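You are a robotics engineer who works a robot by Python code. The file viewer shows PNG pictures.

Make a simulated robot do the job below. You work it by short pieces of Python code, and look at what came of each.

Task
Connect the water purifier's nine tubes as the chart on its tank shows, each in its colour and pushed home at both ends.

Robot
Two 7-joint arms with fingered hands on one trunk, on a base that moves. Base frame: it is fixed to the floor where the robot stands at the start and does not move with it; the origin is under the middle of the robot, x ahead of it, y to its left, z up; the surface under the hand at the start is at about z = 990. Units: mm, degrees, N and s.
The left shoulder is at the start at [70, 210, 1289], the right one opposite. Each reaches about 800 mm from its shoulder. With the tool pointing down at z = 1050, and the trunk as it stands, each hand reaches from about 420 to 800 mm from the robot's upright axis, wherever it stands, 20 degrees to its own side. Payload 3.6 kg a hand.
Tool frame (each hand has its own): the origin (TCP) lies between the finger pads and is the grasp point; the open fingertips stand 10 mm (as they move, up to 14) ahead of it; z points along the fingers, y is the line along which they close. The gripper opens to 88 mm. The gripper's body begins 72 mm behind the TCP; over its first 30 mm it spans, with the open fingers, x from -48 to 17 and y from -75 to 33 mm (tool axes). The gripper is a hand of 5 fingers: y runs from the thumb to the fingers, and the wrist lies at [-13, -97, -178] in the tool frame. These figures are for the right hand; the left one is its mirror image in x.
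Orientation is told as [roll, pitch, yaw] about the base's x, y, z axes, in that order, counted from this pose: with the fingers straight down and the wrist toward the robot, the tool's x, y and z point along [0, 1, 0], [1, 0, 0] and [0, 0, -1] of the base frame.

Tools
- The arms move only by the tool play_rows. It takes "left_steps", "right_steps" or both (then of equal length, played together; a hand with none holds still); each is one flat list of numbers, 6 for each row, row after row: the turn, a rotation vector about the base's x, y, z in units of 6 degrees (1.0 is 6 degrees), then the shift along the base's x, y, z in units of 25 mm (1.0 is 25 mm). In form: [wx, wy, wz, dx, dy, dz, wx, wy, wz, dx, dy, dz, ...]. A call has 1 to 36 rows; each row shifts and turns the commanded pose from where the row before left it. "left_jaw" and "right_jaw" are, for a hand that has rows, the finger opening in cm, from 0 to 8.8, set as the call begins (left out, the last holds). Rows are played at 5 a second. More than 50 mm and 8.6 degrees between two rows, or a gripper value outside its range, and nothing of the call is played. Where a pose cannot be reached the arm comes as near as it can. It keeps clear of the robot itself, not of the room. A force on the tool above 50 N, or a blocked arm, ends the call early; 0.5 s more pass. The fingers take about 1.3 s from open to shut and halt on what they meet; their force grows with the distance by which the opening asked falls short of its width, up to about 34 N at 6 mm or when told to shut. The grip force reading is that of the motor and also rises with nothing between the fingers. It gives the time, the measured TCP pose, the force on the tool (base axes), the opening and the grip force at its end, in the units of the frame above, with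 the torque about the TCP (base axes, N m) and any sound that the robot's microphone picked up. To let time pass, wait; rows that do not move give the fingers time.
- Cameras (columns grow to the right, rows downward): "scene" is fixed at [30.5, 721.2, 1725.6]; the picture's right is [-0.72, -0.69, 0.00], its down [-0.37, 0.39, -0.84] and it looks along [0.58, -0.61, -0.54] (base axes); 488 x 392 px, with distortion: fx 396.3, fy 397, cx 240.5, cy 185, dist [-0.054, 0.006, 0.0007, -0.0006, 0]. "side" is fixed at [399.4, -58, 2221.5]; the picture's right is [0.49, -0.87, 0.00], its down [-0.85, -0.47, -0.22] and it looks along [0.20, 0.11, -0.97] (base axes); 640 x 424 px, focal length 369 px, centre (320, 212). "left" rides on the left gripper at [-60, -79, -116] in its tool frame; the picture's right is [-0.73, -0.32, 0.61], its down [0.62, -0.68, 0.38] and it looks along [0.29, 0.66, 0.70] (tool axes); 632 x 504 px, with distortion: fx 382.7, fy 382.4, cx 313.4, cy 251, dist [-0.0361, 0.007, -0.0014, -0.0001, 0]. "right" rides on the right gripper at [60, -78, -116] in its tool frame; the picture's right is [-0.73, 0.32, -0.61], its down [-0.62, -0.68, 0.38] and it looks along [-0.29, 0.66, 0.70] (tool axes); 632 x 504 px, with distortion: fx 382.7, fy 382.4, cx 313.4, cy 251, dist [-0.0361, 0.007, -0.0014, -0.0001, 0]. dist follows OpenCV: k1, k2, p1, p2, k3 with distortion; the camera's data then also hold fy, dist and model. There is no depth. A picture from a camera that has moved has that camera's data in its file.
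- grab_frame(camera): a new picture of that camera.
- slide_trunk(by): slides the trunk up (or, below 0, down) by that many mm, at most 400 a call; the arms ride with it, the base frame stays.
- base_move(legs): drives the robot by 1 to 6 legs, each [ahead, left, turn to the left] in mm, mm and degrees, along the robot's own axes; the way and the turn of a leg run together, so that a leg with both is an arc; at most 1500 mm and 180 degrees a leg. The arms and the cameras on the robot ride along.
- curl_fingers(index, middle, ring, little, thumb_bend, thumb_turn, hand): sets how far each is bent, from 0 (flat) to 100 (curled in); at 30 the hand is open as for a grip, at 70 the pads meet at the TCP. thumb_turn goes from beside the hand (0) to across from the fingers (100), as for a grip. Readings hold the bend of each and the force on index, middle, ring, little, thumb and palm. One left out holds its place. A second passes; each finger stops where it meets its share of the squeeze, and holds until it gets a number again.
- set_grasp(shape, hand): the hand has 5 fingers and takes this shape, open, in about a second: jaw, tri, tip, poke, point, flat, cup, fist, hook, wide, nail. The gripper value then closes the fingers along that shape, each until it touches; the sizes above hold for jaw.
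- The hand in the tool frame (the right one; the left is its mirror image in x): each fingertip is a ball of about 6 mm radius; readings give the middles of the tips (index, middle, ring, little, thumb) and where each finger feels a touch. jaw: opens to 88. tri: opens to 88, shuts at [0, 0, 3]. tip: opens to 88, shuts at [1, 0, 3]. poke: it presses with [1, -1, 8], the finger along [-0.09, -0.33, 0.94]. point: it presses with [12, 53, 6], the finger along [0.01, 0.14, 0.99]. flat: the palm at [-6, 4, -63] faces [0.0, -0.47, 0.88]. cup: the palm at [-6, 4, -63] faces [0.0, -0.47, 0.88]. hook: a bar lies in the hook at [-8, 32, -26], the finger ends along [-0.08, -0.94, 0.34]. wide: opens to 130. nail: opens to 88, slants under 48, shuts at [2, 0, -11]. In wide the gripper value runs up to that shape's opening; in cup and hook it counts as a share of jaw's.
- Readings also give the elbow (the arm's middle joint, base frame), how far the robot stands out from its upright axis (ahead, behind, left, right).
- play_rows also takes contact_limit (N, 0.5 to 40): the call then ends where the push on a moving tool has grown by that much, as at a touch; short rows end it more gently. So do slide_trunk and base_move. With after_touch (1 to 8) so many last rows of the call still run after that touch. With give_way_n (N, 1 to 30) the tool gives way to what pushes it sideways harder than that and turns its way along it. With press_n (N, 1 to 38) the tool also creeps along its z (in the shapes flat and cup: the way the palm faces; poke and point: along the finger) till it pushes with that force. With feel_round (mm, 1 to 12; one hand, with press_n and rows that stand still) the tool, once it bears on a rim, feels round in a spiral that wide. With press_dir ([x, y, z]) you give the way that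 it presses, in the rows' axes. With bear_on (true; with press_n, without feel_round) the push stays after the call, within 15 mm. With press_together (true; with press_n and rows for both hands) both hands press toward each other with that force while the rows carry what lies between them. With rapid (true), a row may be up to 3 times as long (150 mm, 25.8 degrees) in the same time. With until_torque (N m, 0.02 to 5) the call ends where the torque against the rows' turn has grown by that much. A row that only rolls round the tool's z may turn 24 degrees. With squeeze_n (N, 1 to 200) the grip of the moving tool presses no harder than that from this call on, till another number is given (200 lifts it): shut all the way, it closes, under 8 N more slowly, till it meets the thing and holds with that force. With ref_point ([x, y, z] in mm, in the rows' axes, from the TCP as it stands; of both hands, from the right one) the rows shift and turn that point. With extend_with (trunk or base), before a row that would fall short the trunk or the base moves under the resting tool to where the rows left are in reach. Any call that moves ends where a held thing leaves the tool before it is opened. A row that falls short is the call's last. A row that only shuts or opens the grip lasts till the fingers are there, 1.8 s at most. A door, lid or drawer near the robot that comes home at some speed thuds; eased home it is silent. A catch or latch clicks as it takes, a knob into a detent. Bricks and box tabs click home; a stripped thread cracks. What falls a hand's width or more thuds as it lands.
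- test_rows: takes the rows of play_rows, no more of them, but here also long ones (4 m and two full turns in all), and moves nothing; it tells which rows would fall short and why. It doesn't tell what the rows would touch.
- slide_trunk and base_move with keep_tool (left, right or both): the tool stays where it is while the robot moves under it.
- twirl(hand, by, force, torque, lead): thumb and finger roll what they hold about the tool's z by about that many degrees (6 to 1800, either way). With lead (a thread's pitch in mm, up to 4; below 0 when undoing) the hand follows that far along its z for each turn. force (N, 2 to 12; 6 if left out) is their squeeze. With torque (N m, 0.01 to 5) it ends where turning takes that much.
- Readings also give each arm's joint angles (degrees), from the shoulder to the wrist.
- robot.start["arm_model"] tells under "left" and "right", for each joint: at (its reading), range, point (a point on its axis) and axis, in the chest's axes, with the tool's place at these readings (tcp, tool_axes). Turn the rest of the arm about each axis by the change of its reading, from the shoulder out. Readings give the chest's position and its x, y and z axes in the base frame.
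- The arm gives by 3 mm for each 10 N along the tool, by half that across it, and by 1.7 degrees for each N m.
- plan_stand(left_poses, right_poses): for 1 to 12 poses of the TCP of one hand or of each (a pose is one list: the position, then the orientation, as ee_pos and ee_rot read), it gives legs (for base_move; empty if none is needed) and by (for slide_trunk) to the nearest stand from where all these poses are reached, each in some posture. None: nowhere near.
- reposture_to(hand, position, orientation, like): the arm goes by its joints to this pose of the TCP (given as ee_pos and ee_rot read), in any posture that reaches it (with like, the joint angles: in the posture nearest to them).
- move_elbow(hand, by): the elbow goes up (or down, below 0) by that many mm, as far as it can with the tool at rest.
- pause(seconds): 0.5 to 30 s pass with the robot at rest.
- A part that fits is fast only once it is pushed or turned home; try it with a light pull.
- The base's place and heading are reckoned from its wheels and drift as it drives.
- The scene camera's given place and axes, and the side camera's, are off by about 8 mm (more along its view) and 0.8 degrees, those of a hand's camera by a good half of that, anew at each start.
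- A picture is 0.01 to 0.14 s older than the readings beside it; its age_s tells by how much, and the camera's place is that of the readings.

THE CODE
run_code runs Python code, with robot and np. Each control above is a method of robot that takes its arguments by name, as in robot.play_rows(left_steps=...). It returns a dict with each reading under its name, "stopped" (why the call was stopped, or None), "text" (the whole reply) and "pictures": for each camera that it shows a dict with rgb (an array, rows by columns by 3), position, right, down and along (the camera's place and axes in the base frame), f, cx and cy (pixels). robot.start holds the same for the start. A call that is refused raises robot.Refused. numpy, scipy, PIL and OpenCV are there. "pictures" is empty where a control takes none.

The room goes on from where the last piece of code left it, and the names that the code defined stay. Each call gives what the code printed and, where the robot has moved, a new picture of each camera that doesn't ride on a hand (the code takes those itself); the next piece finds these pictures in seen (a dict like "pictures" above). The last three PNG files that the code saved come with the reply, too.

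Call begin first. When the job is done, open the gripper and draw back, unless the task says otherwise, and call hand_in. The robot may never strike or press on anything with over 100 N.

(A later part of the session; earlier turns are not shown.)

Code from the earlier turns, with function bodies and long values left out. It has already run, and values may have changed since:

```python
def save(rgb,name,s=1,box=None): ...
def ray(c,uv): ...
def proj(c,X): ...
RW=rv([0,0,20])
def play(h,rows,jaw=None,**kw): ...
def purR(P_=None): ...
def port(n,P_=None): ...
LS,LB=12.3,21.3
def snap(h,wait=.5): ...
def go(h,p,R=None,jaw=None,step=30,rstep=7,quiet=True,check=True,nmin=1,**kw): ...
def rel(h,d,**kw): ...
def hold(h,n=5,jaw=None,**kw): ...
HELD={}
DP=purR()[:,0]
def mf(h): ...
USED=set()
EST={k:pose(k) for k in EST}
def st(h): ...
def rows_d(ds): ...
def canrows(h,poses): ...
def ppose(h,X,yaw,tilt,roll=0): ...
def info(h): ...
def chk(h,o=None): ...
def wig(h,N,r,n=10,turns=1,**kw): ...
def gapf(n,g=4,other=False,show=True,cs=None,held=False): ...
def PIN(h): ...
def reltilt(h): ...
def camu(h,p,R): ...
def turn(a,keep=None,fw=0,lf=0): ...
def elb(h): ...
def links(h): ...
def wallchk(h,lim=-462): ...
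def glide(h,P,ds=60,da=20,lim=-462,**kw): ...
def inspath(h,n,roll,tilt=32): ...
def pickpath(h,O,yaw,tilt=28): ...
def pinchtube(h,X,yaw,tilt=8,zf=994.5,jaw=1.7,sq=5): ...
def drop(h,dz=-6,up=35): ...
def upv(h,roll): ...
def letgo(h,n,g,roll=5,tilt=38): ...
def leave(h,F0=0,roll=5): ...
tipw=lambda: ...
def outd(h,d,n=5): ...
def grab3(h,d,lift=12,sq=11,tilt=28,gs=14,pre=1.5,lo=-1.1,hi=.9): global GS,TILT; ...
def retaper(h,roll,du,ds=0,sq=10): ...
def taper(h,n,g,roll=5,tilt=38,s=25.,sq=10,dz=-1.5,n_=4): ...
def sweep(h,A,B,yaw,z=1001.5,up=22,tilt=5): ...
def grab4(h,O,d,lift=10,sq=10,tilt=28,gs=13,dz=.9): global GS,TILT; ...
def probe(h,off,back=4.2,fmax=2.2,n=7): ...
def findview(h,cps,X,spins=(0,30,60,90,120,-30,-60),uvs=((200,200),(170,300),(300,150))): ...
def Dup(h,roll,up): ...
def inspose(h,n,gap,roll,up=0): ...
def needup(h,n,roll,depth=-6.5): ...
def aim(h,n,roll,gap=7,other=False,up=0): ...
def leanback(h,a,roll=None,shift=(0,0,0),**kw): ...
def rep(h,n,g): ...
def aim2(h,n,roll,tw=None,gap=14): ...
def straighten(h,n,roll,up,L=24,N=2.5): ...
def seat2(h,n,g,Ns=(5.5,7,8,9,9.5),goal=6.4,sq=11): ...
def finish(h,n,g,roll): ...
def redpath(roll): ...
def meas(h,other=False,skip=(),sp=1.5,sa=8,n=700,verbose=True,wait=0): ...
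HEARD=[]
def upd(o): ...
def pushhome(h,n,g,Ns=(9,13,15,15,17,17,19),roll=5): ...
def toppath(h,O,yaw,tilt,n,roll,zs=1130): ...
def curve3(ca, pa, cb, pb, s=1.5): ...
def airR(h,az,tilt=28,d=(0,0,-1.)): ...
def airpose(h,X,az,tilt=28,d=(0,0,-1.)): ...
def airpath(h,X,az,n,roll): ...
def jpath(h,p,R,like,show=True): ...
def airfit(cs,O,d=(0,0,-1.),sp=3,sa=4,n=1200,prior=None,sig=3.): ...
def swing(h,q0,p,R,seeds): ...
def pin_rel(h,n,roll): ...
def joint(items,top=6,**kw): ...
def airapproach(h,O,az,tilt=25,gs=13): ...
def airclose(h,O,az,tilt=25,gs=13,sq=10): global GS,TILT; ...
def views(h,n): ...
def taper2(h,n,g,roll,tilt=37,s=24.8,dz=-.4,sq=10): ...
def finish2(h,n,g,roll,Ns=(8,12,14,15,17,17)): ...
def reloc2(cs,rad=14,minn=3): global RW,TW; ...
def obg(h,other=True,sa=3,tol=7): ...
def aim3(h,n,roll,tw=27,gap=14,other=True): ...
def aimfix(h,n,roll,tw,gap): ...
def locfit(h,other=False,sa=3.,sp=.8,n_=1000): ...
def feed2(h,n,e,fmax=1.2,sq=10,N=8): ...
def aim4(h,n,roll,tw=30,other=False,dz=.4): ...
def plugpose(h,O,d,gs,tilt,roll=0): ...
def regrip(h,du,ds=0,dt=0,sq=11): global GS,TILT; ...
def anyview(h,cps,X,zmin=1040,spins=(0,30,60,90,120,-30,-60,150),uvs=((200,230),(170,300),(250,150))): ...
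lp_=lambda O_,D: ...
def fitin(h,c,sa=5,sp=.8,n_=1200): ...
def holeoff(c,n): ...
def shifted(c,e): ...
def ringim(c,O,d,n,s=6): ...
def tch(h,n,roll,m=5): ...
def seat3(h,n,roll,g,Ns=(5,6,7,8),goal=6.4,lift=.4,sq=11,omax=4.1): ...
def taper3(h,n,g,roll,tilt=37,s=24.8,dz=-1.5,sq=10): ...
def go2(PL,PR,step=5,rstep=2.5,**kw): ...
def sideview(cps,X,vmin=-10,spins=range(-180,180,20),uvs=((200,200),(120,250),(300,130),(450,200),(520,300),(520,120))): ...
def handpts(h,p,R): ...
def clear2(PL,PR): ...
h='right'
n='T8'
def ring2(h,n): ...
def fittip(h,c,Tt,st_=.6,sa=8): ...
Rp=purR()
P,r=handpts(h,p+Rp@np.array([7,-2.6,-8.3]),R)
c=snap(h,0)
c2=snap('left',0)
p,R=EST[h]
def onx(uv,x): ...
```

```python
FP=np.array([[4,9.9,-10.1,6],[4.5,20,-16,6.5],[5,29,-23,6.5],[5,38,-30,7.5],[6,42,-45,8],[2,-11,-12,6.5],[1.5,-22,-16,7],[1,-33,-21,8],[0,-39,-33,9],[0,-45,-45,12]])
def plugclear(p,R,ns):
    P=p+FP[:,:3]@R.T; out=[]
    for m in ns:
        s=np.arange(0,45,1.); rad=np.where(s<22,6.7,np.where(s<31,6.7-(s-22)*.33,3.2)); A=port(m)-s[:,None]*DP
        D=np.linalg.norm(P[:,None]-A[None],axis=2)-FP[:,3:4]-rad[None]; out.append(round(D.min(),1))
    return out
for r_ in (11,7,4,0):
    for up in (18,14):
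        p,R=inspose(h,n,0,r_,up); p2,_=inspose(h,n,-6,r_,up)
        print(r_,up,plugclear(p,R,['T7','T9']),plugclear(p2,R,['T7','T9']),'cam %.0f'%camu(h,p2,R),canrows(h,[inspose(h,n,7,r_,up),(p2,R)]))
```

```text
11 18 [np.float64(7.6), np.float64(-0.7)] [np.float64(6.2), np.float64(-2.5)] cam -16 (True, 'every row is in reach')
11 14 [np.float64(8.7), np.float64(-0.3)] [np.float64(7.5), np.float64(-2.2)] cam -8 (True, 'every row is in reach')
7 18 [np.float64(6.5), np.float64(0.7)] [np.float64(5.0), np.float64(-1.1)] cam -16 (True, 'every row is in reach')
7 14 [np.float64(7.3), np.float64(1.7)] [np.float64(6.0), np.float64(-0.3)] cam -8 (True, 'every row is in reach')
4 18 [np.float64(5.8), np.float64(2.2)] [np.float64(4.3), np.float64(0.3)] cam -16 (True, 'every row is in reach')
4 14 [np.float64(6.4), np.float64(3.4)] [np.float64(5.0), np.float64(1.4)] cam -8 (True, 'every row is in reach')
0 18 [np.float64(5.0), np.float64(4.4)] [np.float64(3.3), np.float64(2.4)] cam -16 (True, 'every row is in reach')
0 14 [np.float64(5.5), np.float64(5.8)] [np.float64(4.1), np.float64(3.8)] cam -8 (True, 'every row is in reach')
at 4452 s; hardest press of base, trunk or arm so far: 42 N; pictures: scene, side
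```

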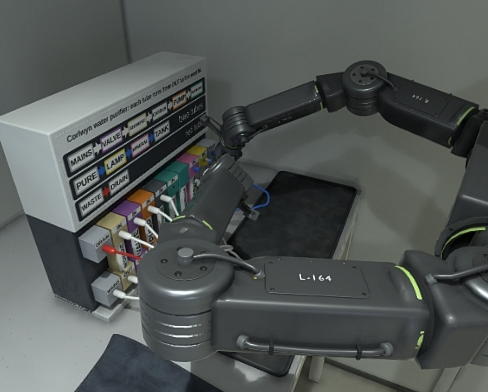

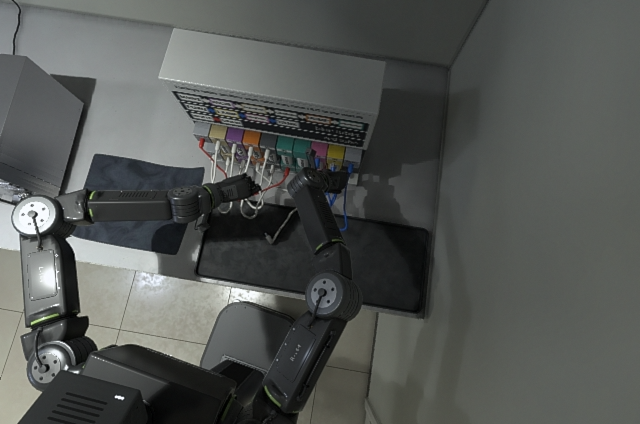

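```python
roll=1
p,R=inspose(h,n,7,roll,18)
o=go(h,p,R,step=2,rstep=1.5,contact_limit=3); hold(h,3); print(o['stopped'],np.round(mf(h),1)); info(h)
ring2(h,n); print('cam',camu(h,*EST[h]))
```

```text
None [-0.1 -0.2  0. ]
   bend [74.0, 100.0] [50.0, 100.0] I [4.0, 9.9, -10.1] M [-7.3, -1.4, -48.8] T [2.1, -11.3, -12.2] ff [9.6, 0.1, 9.4] touch [[1.7, 6.3, -7.7], [2.7, -7.3, -8.9]]
refine: holes []
refine ['T5', 'T8'] [ 0.37 -0.14  1.04 -0.02 -0.02  0.01] res 0.02
[-7.31 -0.42 -1.3 ]
cam -29.697551799778882
at 4457 s; hardest press of base, trunk or arm so far: 42 N; pictures: scene, side, b.png
```

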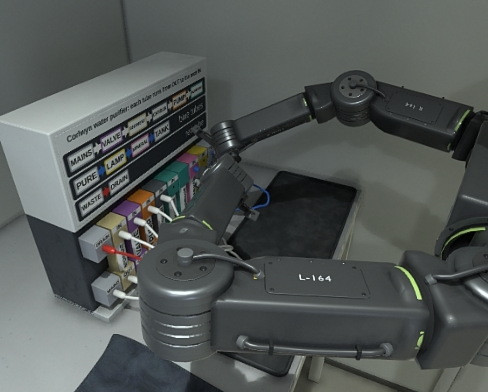

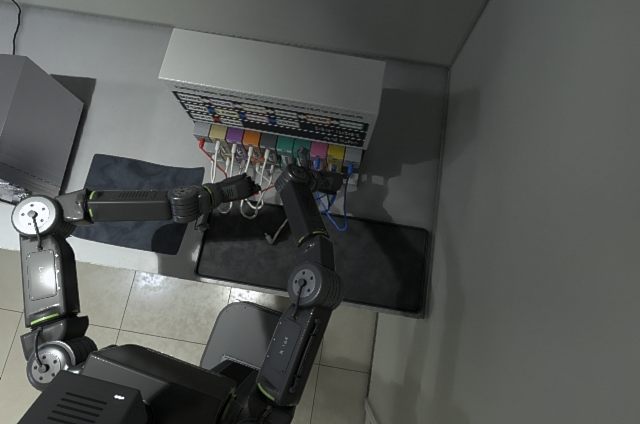

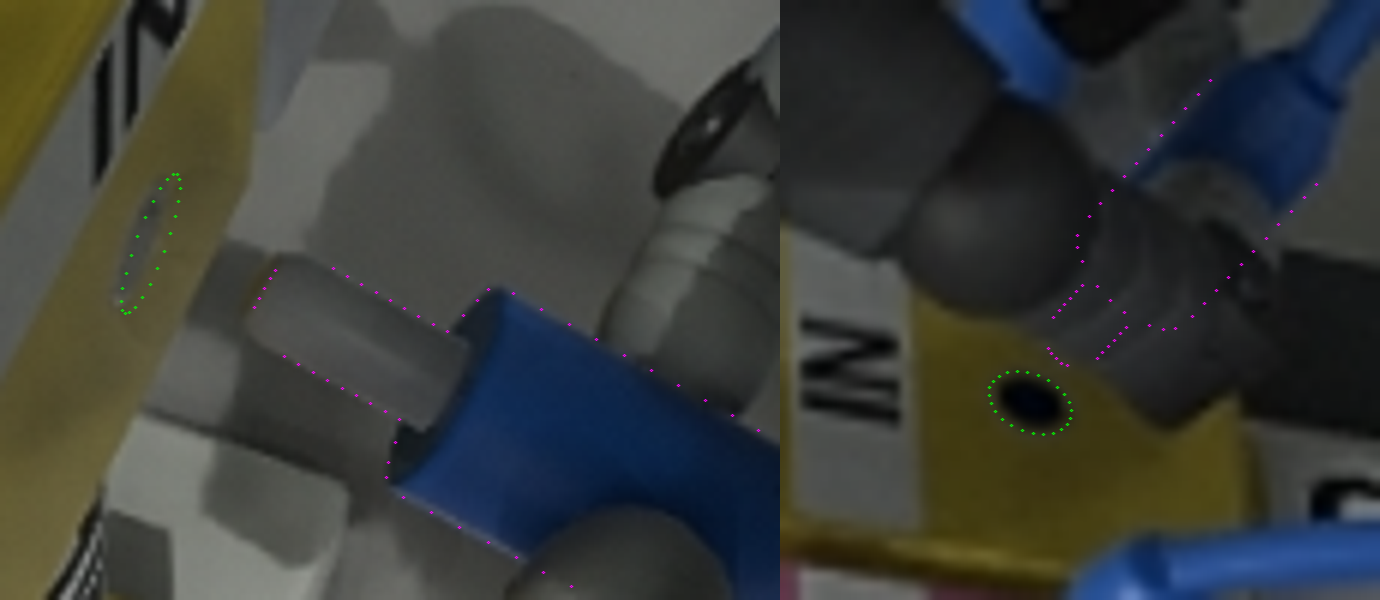

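```python
Rp=purR(); F0=mf(h)
o=play(h,rows_d([Rp@np.array([4.8,.3,1.5])/5]*5)+[[0]*6]*3,contact_limit=2); print(o['stopped'],np.round(mf(h)-F0,1))
ring2(h,n); print('cam',camu(h,*EST[h]))
```

```text
None [ 0.5 -0.2  0.1]
refine: holes []
refine ['T5'] [ 0.32 -0.15  1.05 -0.01 -0.02  0.  ] res 0.07
[-3.37  0.06  0.08]
cam -25.699559056136223
at 4459 s; hardest press of base, trunk or arm so far: 42 N; pictures: scene, side, b.png
```

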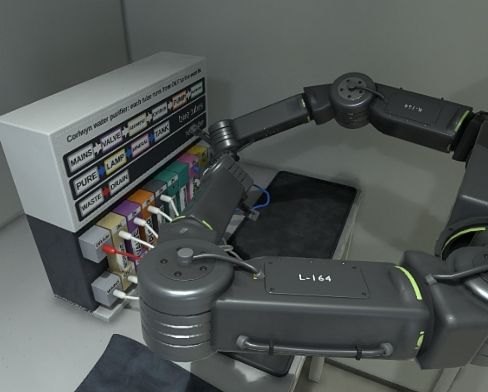

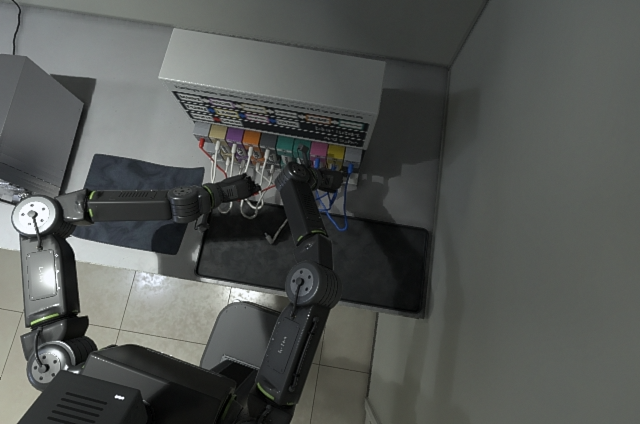

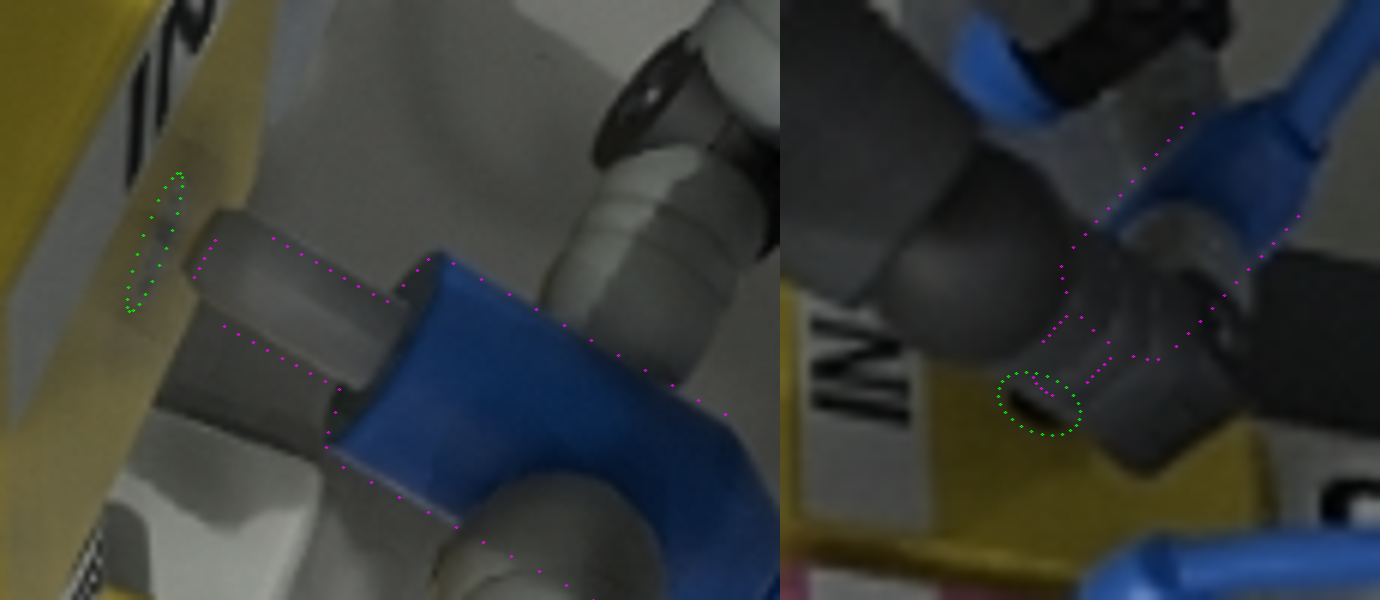

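```python
for k in range(3):
    c=snap(h); O,d=fitin(h,c,sa=4,sp=.6,n_=1500)
im=ringim(c,O,d,n,8); im=np.clip(im.astype(float)*1.5,0,255).astype(np.uint8); save(im,'a.png')
T=O+LS*d
for ax in range(3): print(ax,np.round(proj(c,T+purR()[:,ax])[0]-proj(c,T)[0],2))
info(h)
```

```text
fit t4460 tilt 10.2 side -1.5 sc 1.47 tip [-3.2  -0.72  0.36] yp [-4. 19.]
  fit t4460 tilt 10.2 side -1.5 sc 1.48 tip [-3.18 -0.68  0.32] yp [-4. 19.]
  fit t4461 tilt 10.1 side -1.5 sc 1.48 tip [-3.18 -0.71  0.28] yp [-4. 19.]
0 [-2.6 -0.9]
1 [-1.01  2.16]
2 [ 0.17 -1.53]
   bend [74.0, 100.0] [50.0, 100.0] I [4.9, 8.9, -10.3] M [-7.3, -1.4, -48.8] T [3.1, -10.9, -12.2] ff [9.1, 0.0, 8.9] touch [[3.4, 6.3, -8.1], [2.0, -7.0, -9.3]]
at 4461 s; hardest press of base, trunk or arm so far: 42 N; pictures: scene, side, a.png
```

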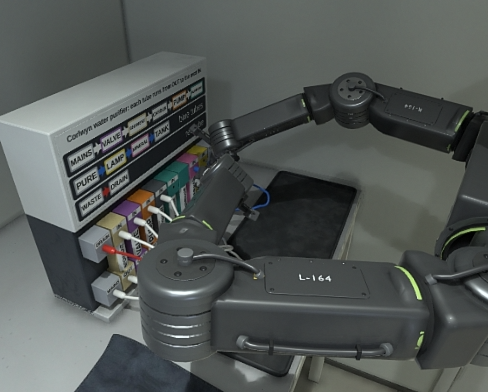

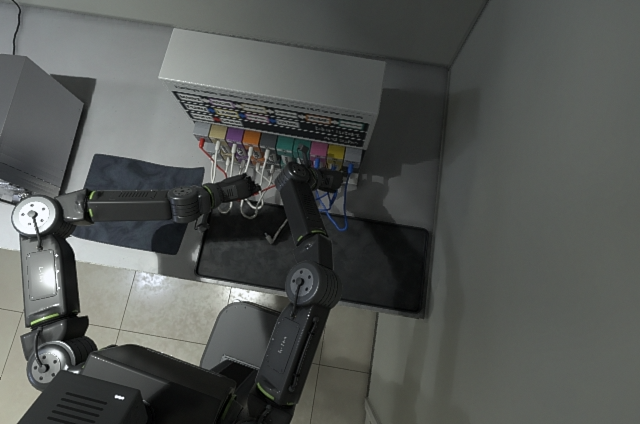

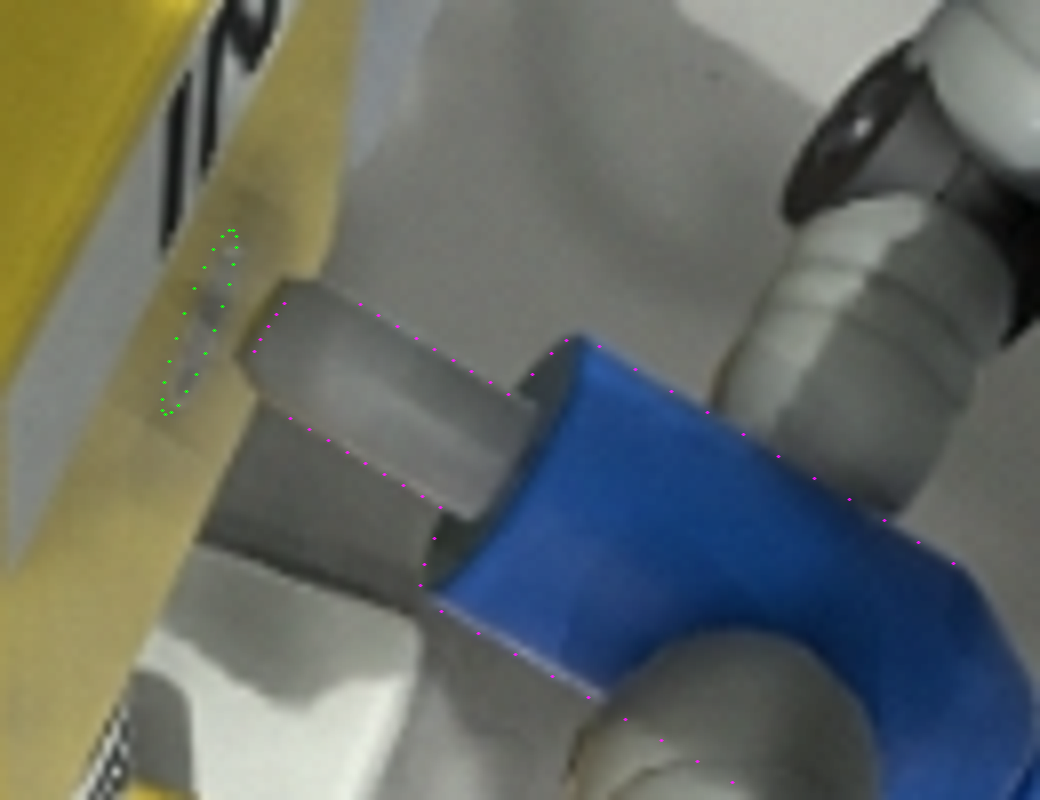

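```python
e=np.array([-3.2,-.7,0.])
adv=feed2(h,n,e); t,b=tch(h,n,roll)
c=snap(h); O,d=fitin(h,c,sa=5,sp=.8,n_=1500); im=ringim(c,O,d,n,8); im=np.clip(im.astype(float)*1.5,0,255).astype(np.uint8); save(im,'a.png'); print(camu(h,*EST[h])); info(h)
```

```text
adv -2.0 [-0.1 -0.1  0.1]
   adv -1.0 [-0.1 -0.2  0.1]
   adv 0.0 [ 0.   0.1 -0. ]
   adv 1.0 [-1.  -0.2 -0.1]
   adv 2.0 [-2.4 -0.9 -0.2]
   touch [-22.1  -7.9   0.2] w 12.9 balls [-22.6  -6.2   1.3] F [-2.3 -1.2 -0.6] op 8.3
  fit t4470 tilt 11.6 side -1.8 sc 1.42 tip [2.07 0.77 0.19] yp [-3. 17.]
-20.06715544195933
   bend [74.0, 100.0] [50.0, 100.0] I [3.8, 8.2, -9.6] M [-7.3, -1.4, -48.8] T [2.0, -11.4, -11.3] ff [9.0, 0.0, 7.7] touch [[3.0, 6.0, -8.0], [1.8, -7.2, -9.2]]
at 4470 s; hardest press of base, trunk or arm so far: 42 N; pictures: scene, side, a.png
```

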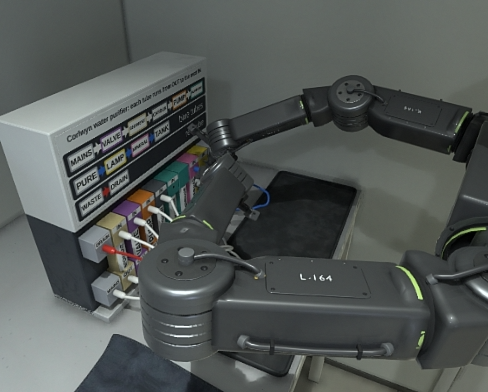

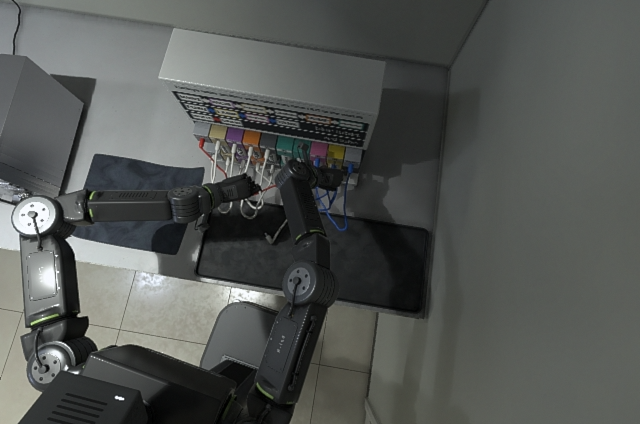

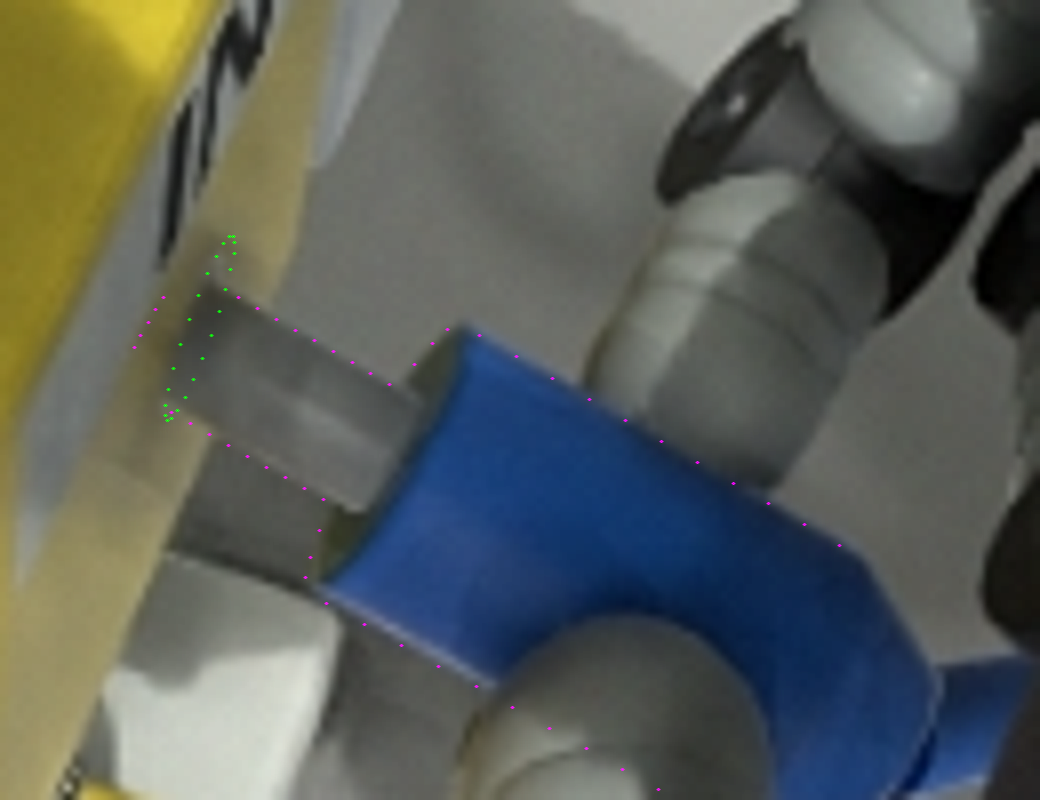

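```python
U=upv(h,roll); Y=np.cross(U,DP)
for k in range(2):
    o=play(h,rows_d([(U*4.1-Y*.25)/6]*6)+[[0]*6]*3,press_n=2.7,press_dir=[float(x) for x in RW@DP],squeeze_n=10); chk(h,o)
    t,b=tch(h,n,roll)
    if t is None or b[1]-t[1]>4: break
g=rep(h,n,9)
```

```text
touch [-22.   -3.4   0. ] w 13.0 balls [-22.9  -1.9  -0.1] F [-2.3 -1.2 -1.3] op 7.8
   touch [-21.4  -0.5  -0.2] w 13.2 balls [-21.7   2.8  -0.5] F [-0.5  0.1 -1. ] op 7.5
   gap 8.7 [-0.9  0.8] sc 1.60 s 13.0 ff 8.8 8.2
     pinch [-21.7  -0.6   2.8] F [-0.5  0.1 -1. ] dff 0.6 cam -18
at 4477 s; hardest press of base, trunk or arm so far: 42 N; pictures: scene, side
```

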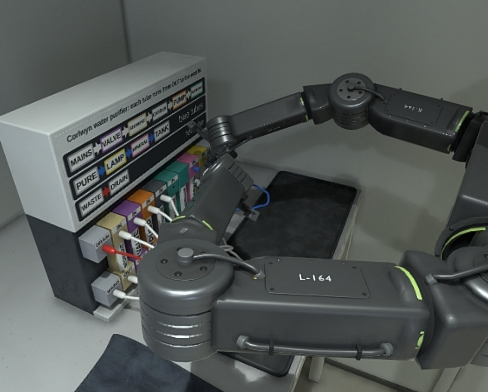

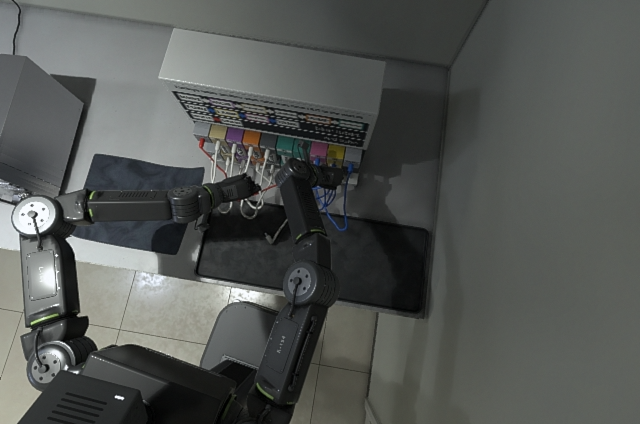

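```python
g=seat3(h,n,roll,g,Ns=(4.5,5.5,6.5)); info(h)
```

```text
wig adv 2.0 F [-2.9 -0.5 -0.3] []
   touch [-19.4   0.1  -1.4] w 12.9 balls [-19.4   3.   -1.1] F [-3.4 -0.6  0.3] op 7.4
   gap 7.3 [0.8 0.3] sc 1.70 s 12.1 ff 9.9 9.2
     pinch [-19.4  -1.1   2.9] F [-3.4 -0.6  0.3] dff 0.7 cam -16
   wig adv 1.8 F [-4.  -0.2 -0.7] []
   touch [-17.2   1.   -0.9] w 13.8 balls [-17.6   3.6  -0.6] F [-4.7  0.3 -0.5] op 7.4
   gap 5.3 [2.7 1.9] sc 1.66 s 12.3 ff 9.8 9.4
     pinch [-17.6  -0.7   3.6] F [-4.7  0.3 -0.5] dff 0.4 cam -14
   bend [74.0, 100.0] [50.0, 100.0] I [2.9, 9.0, -9.3] M [-7.3, -1.4, -48.8] T [1.0, -10.7, -11.8] ff [9.8, 0.1, 9.4] touch [[0.9, 6.0, -8.5], [0.8, -7.3, -8.2]]
at 4488 s; hardest press of base, trunk or arm so far: 42 N; pictures: scene, side
```

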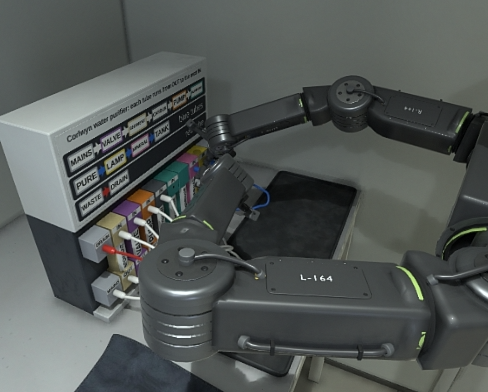

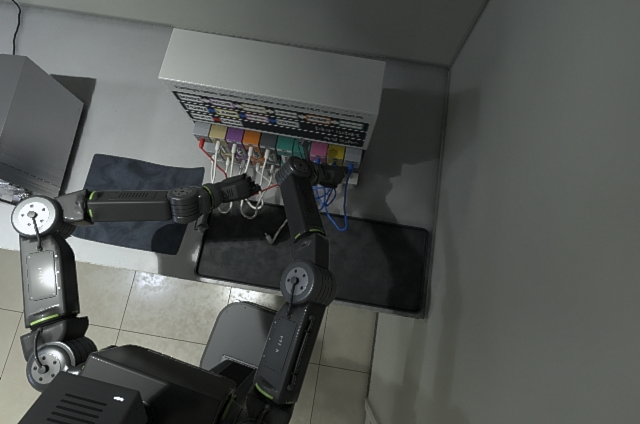

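```python
roll=3
g=letgo(h,n,g,roll); print(np.round(mf(h),1))
F0,t,b=taper3(h,n,g,roll,dz=-1)
c=snap(h,0); save(c['rgb'],'a.png',2,(120,150,480,460))
```

```text
gap 5.9 [1.5 4.1] sc 1.71 s 29.8 ff 0.0 0.0
[0.3 0.4 0.2]
   touch [-27.5  -3.2   0.1] w 13.3 balls [-32.    0.2   0.3] F [-1.1 -1.7  0.2] op 7.3
   off 3.4000000000000004 [9.6, 0.0, 0.0, 0.0, 8.0] [-1.1 -2.3  0.1]
   touch [-27.   -2.7   0. ] w 12.9 balls [-31.3  -2.1   0.6] F [-3.2 -1.7 -0. ] op 7.1
   off 0.6000000000000001 [10.4, 0.0, 0.1, 0.1, 7.6] [-3.2 -2.1 -0. ]
at 4510 s; hardest press of base, trunk or arm so far: 42 N; pictures: scene, side, a.png
```

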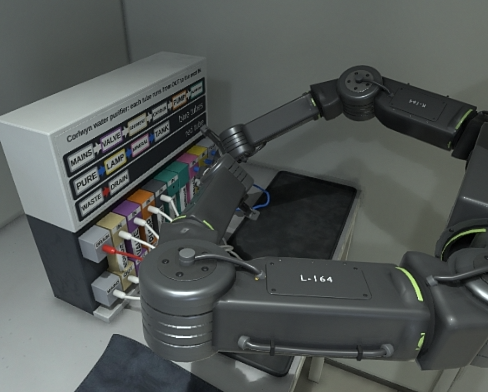

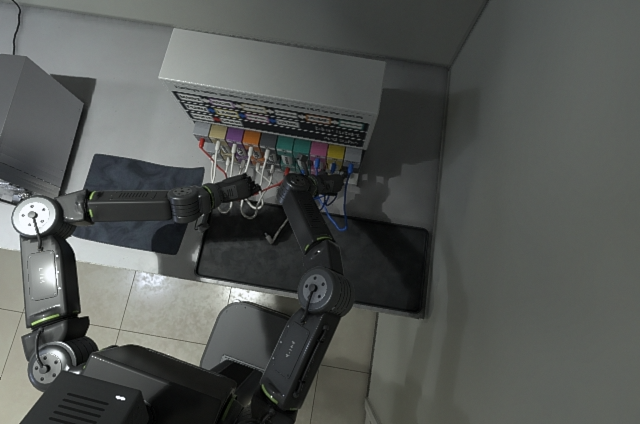

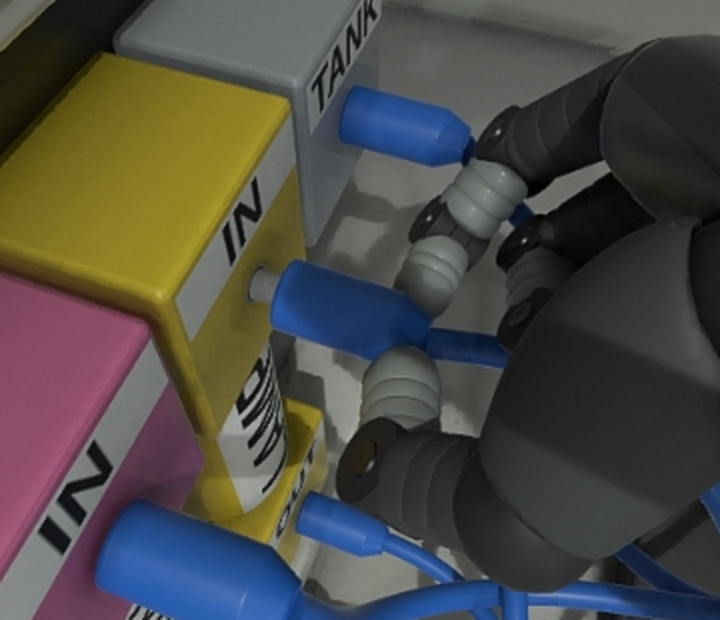

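```python
U=upv(h,roll); Y=np.cross(U,DP)
o=play(h,rows_d([(U*2.2-Y*.5)/4]*4)+[[0]*6]*3,press_n=4,press_dir=[float(x) for x in RW@DP],squeeze_n=11); chk(h,o); t,b=tch(h,n,roll)
g=gapf(n,g-1,held=True)
g,ok=pushhome(h,n,g,Ns=(8,12,14,15,17)); print(HEARD[-2:])
```

```text
touch [-26.3  -0.4  -0.8] w 12.0 balls [-30.5   0.8  -0.9] F [-4.2 -1.9 -0.9] op 5.9
   gap 5.0 [2.3 1.9] sc 1.77 s 25.5 ff 12.5 9.2
   wig adv 0.9 F [-7.2 -1.5 -1. ] []
   gap 5.2 [0.4 2.6] sc 1.73 s 25.0 ff 13.3 10.1
   wig adv 2.0 F [-11.4  -1.5  -1. ] []
   gap 3.3 [0.5 0.2] sc 1.71 s 24.6 ff 15.5 11.8
HEARD snap
   wig adv 4.5 F [-13.1  -1.7  -2.1] []
   gap -0.2 [-0.8 -2.7] sc 1.72 s 23.2 ff 15.6 12.2
HOME T8 gap -0.2
['snap', 'snap']
at 4524 s; hardest press of base, trunk or arm so far: 42 N; pictures: scene, side
```

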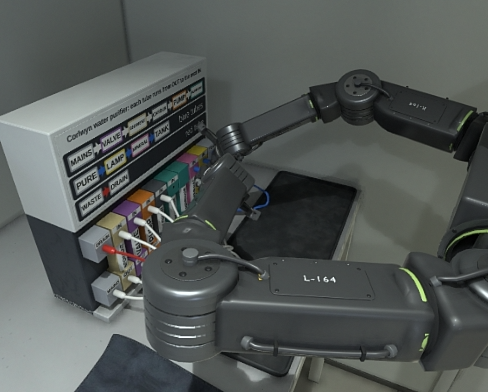

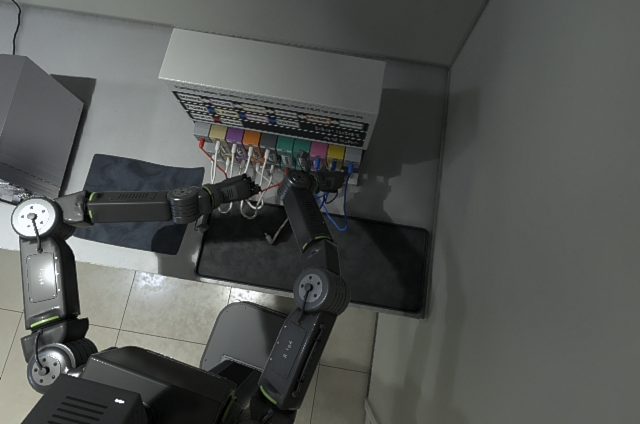

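```python
leave(h,F0,roll); hold(h,3); print(np.round(mf(h),1))
for m in ('T8','T7','T9'): gapf(m,0.,show=False)
c=snap(h,0); save(c['rgb'],'a.png',2.5,(40,130,480,504)); print(USED)
```

```text
[ 0.  -0.2  0.1]
   gap -0.1 [0.4 1.8] sc 1.77 s 36.1 ff 0.0 0.1
   gap 1.0 [-0.   3.5] sc 1.81 s 35.1 ff 0.0 0.1
   gap -0.1 [0.8 1.7] sc 1.75 s 36.1 ff 0.0 0.1
{'B8', 'B2', 'T8', 'T1', 'B3', 'B0', 'T3', 'B1', 'T2', 'T7', 'B7', 'B6', 'T4', 'B4', 'T9', 'T0', 'B5'}
at 4531 s; hardest press of base, trunk or arm so far: 42 N; pictures: scene, side, a.png
```

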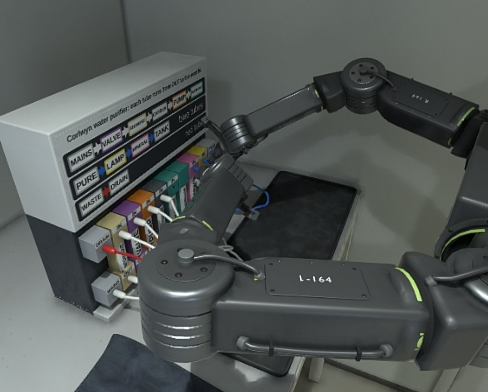

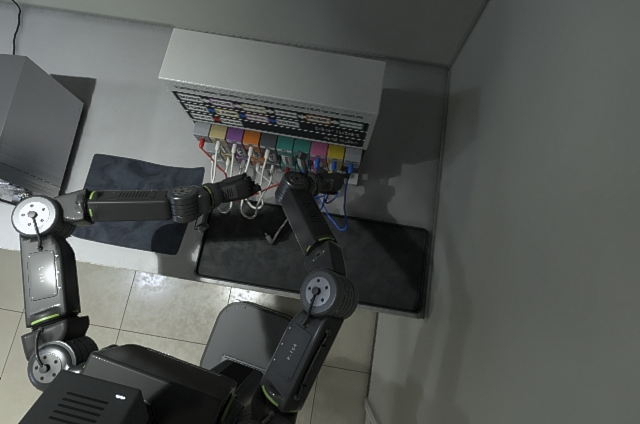

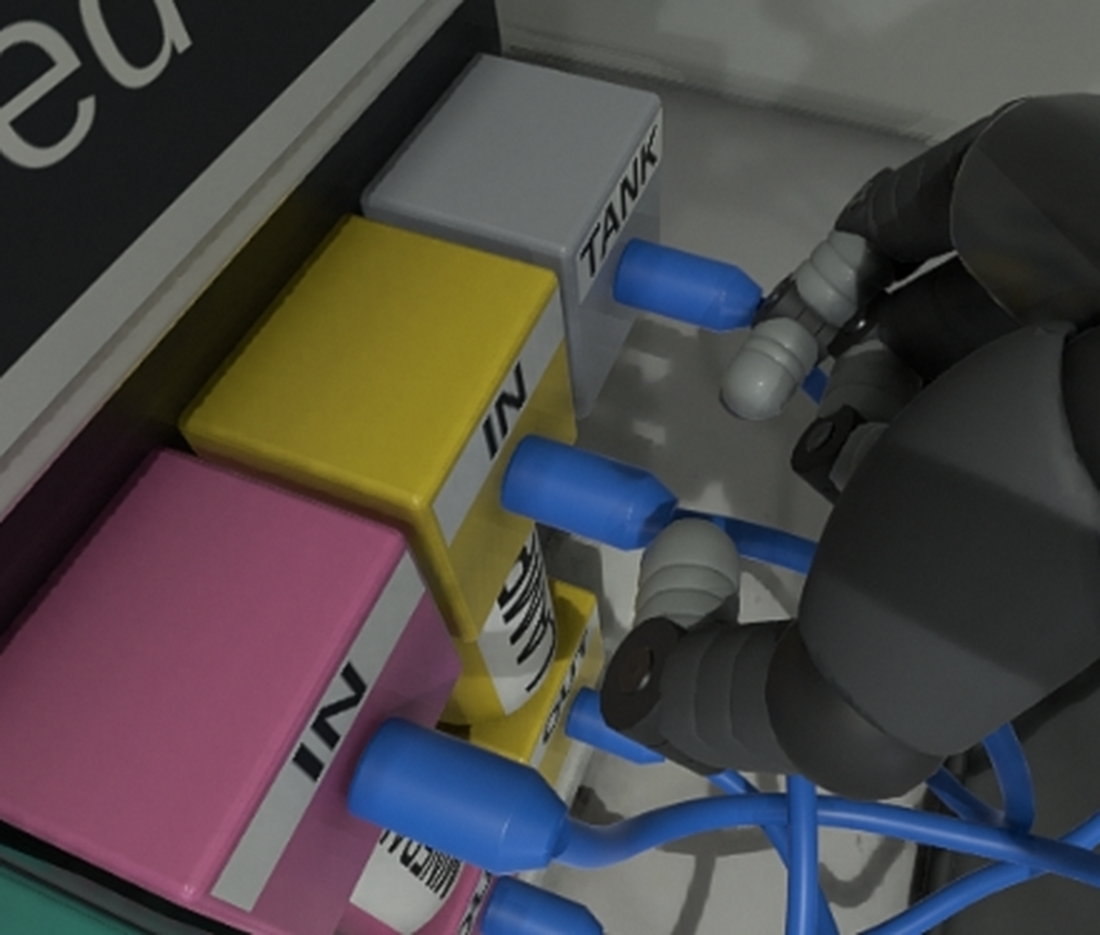

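```python
rel(h,[0,0,14],step=7,contact_limit=4)
n='T7'; roll=12
p,R=ppose(h,port(n)-DP*36+[0,0,36],-1.4,38,roll); o=go(h,p,R,step=8,rstep=3,contact_limit=4); print(o['stopped']); hold(h,3)
for m in ('T7','T8','T9'): gapf(m,0.,show=(m=='T7'))
c=snap(h,0); save(c['rgb'],'b.png',2.5,(40,130,480,504)); print(np.round(mf(h),1))
```

```text
None
   gap 1.0 [0.9 2.1] sc 1.87 s 34.9 ff 0.0 0.1
   gap -0.1 [-2.  -0.4] sc 1.86 s 36.0 ff 0.0 0.1
   gap -0.2 [-1.6 -1.3] sc 1.82 s 36.1 ff 0.0 0.1
[ 0.1  0.  -0.3]
at 4535 s; hardest press of base, trunk or arm so far: 42 N; pictures: scene, side, b.png
```

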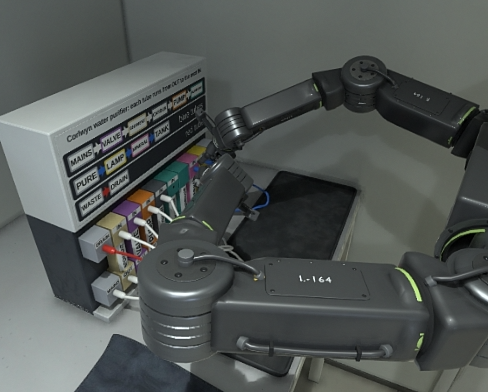

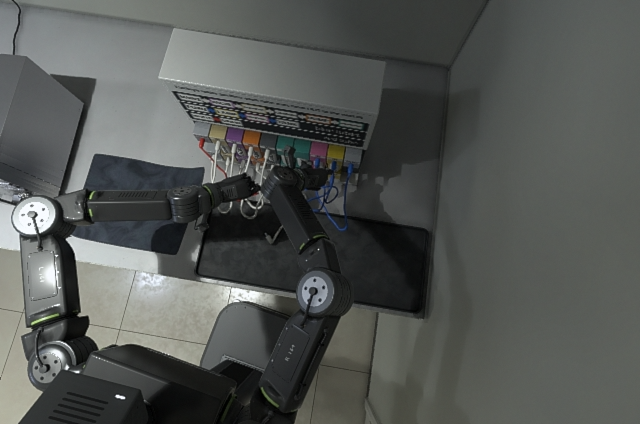

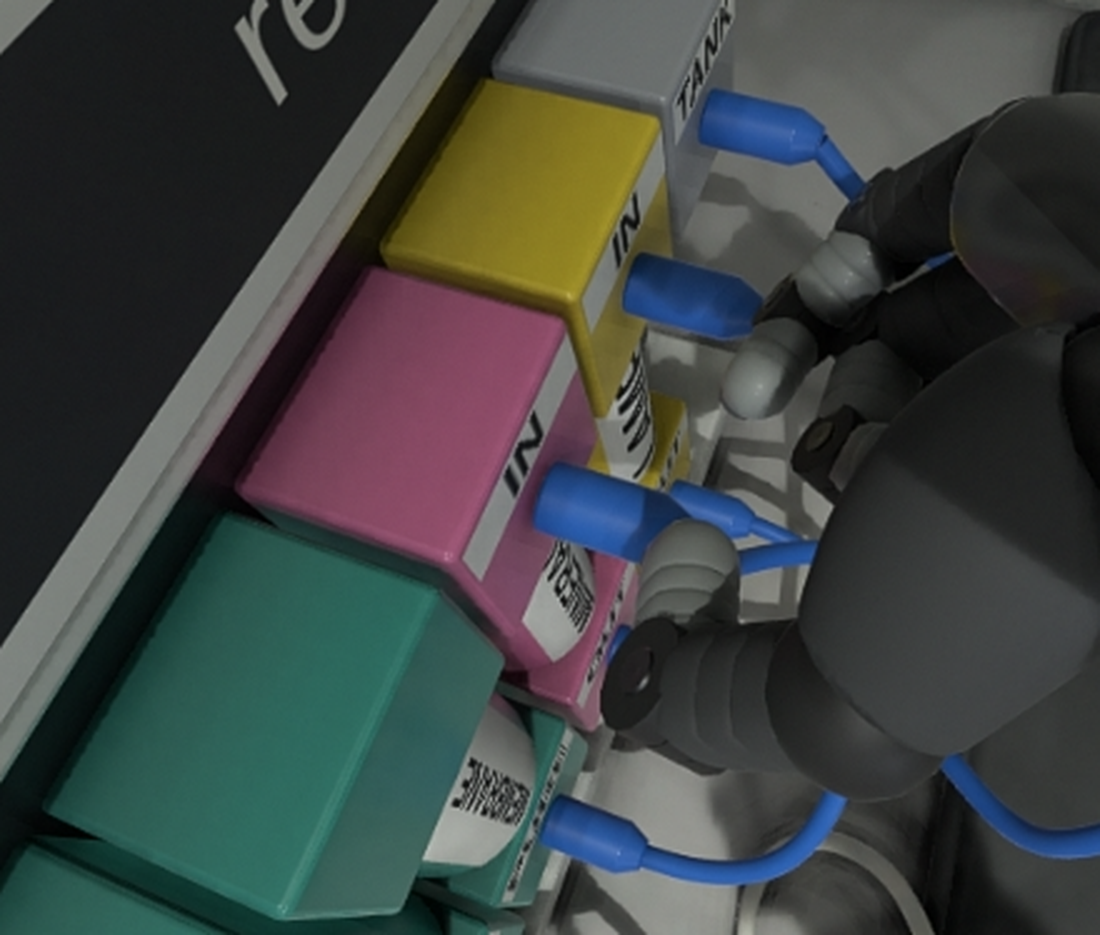

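```python
roll=3; g=1.0
U=upv(h,roll); p,R=ppose(h,port(n)-DP*(g+30),-1.4,38,roll); o=go(h,p+9*U,R,step=5,rstep=2,contact_limit=3); print(o['stopped']); hold(h,2); g=gapf(n,g)
F0,t,b=taper3(h,n,g,roll,dz=-1.2)
c=snap(h,0); save(c['rgb'],'a.png',2,(120,150,480,460))
```

```text
None
   gap 0.1 [-0.3  1.3] sc 1.88 s 31.8 ff 0.0 0.0
   touch [-22.4  -1.    0.2] w 11.9 balls [-24.8  -0.1   0.4] F [-1.8 -0.8 -0.2] op 7.8
   off 0.9 [5.1, 0.0, 0.1, 0.0, 4.2] [-1.9 -0.7 -0.2]
at 4545 s; hardest press of base, trunk or arm so far: 42 N; pictures: scene, side, a.png
```

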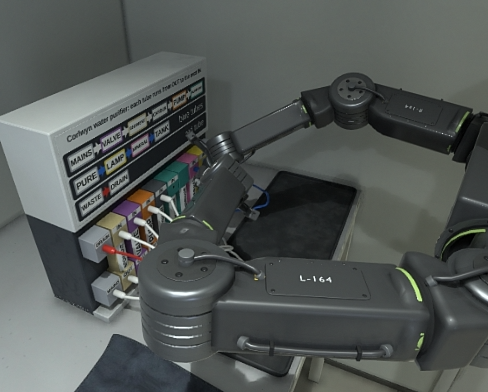

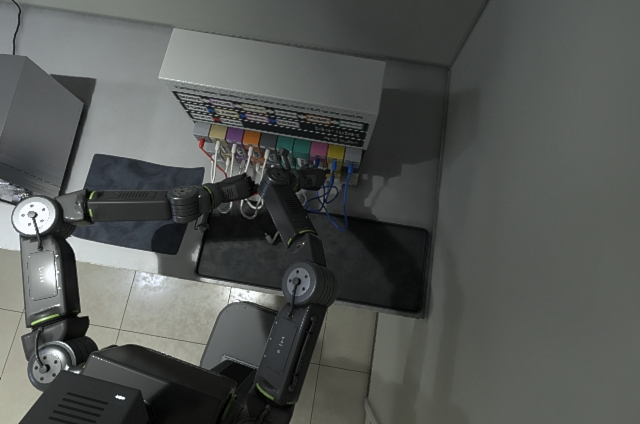

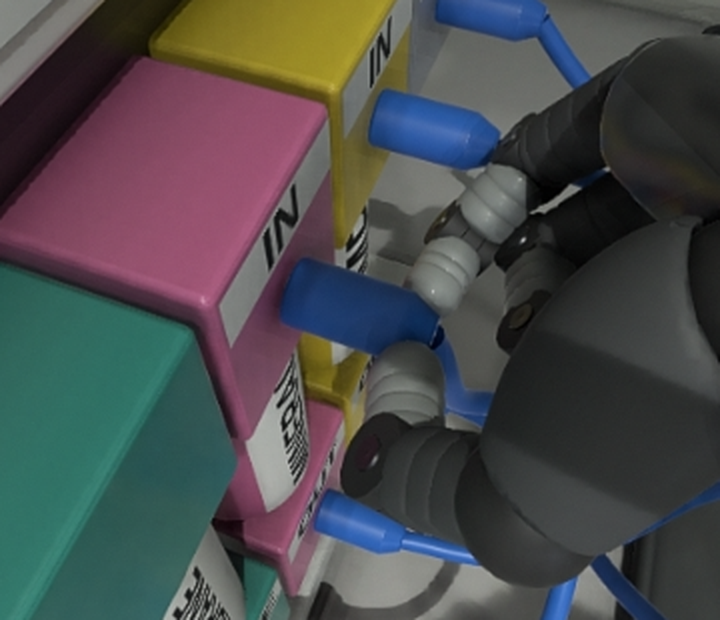

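```python
k0=len(HEARD)
o=play(h,rows_d([(U*1.2)/3]*3)+[[0]*6]*3,press_n=5,press_dir=[float(x) for x in RW@DP],squeeze_n=12); g=gapf(n,0.,held=True)
for N in (10,15):
    o=wig(h,N,1.0,squeeze_n=12); g=gapf(n,0.,held=True)
print(HEARD[k0:])
leave(h,F0,roll); hold(h,3); print(np.round(mf(h),1)); g=gapf(n,0.)
```

```text
gap 0.3 [ 1.6 -0.3] sc 1.63 s 24.7 ff 11.4 9.7
   wig adv 1.5 F [-9.   0.2 -0.8] []
   gap -0.3 [-0.6 -3.4] sc 1.60 s 23.2 ff 12.0 11.7
   wig adv 1.6 F [-14.5  -0.4  -0.7] []
   gap -0.0 [2.  1.4] sc 1.60 s 22.2 ff 12.6 13.7
[]
[-0.1 -0.1  0. ]
   gap -0.2 [-2.4 -2. ] sc 1.74 s 36.5 ff 0.0 0.0
at 4559 s; hardest press of base, trunk or arm so far: 42 N; pictures: scene, side
```

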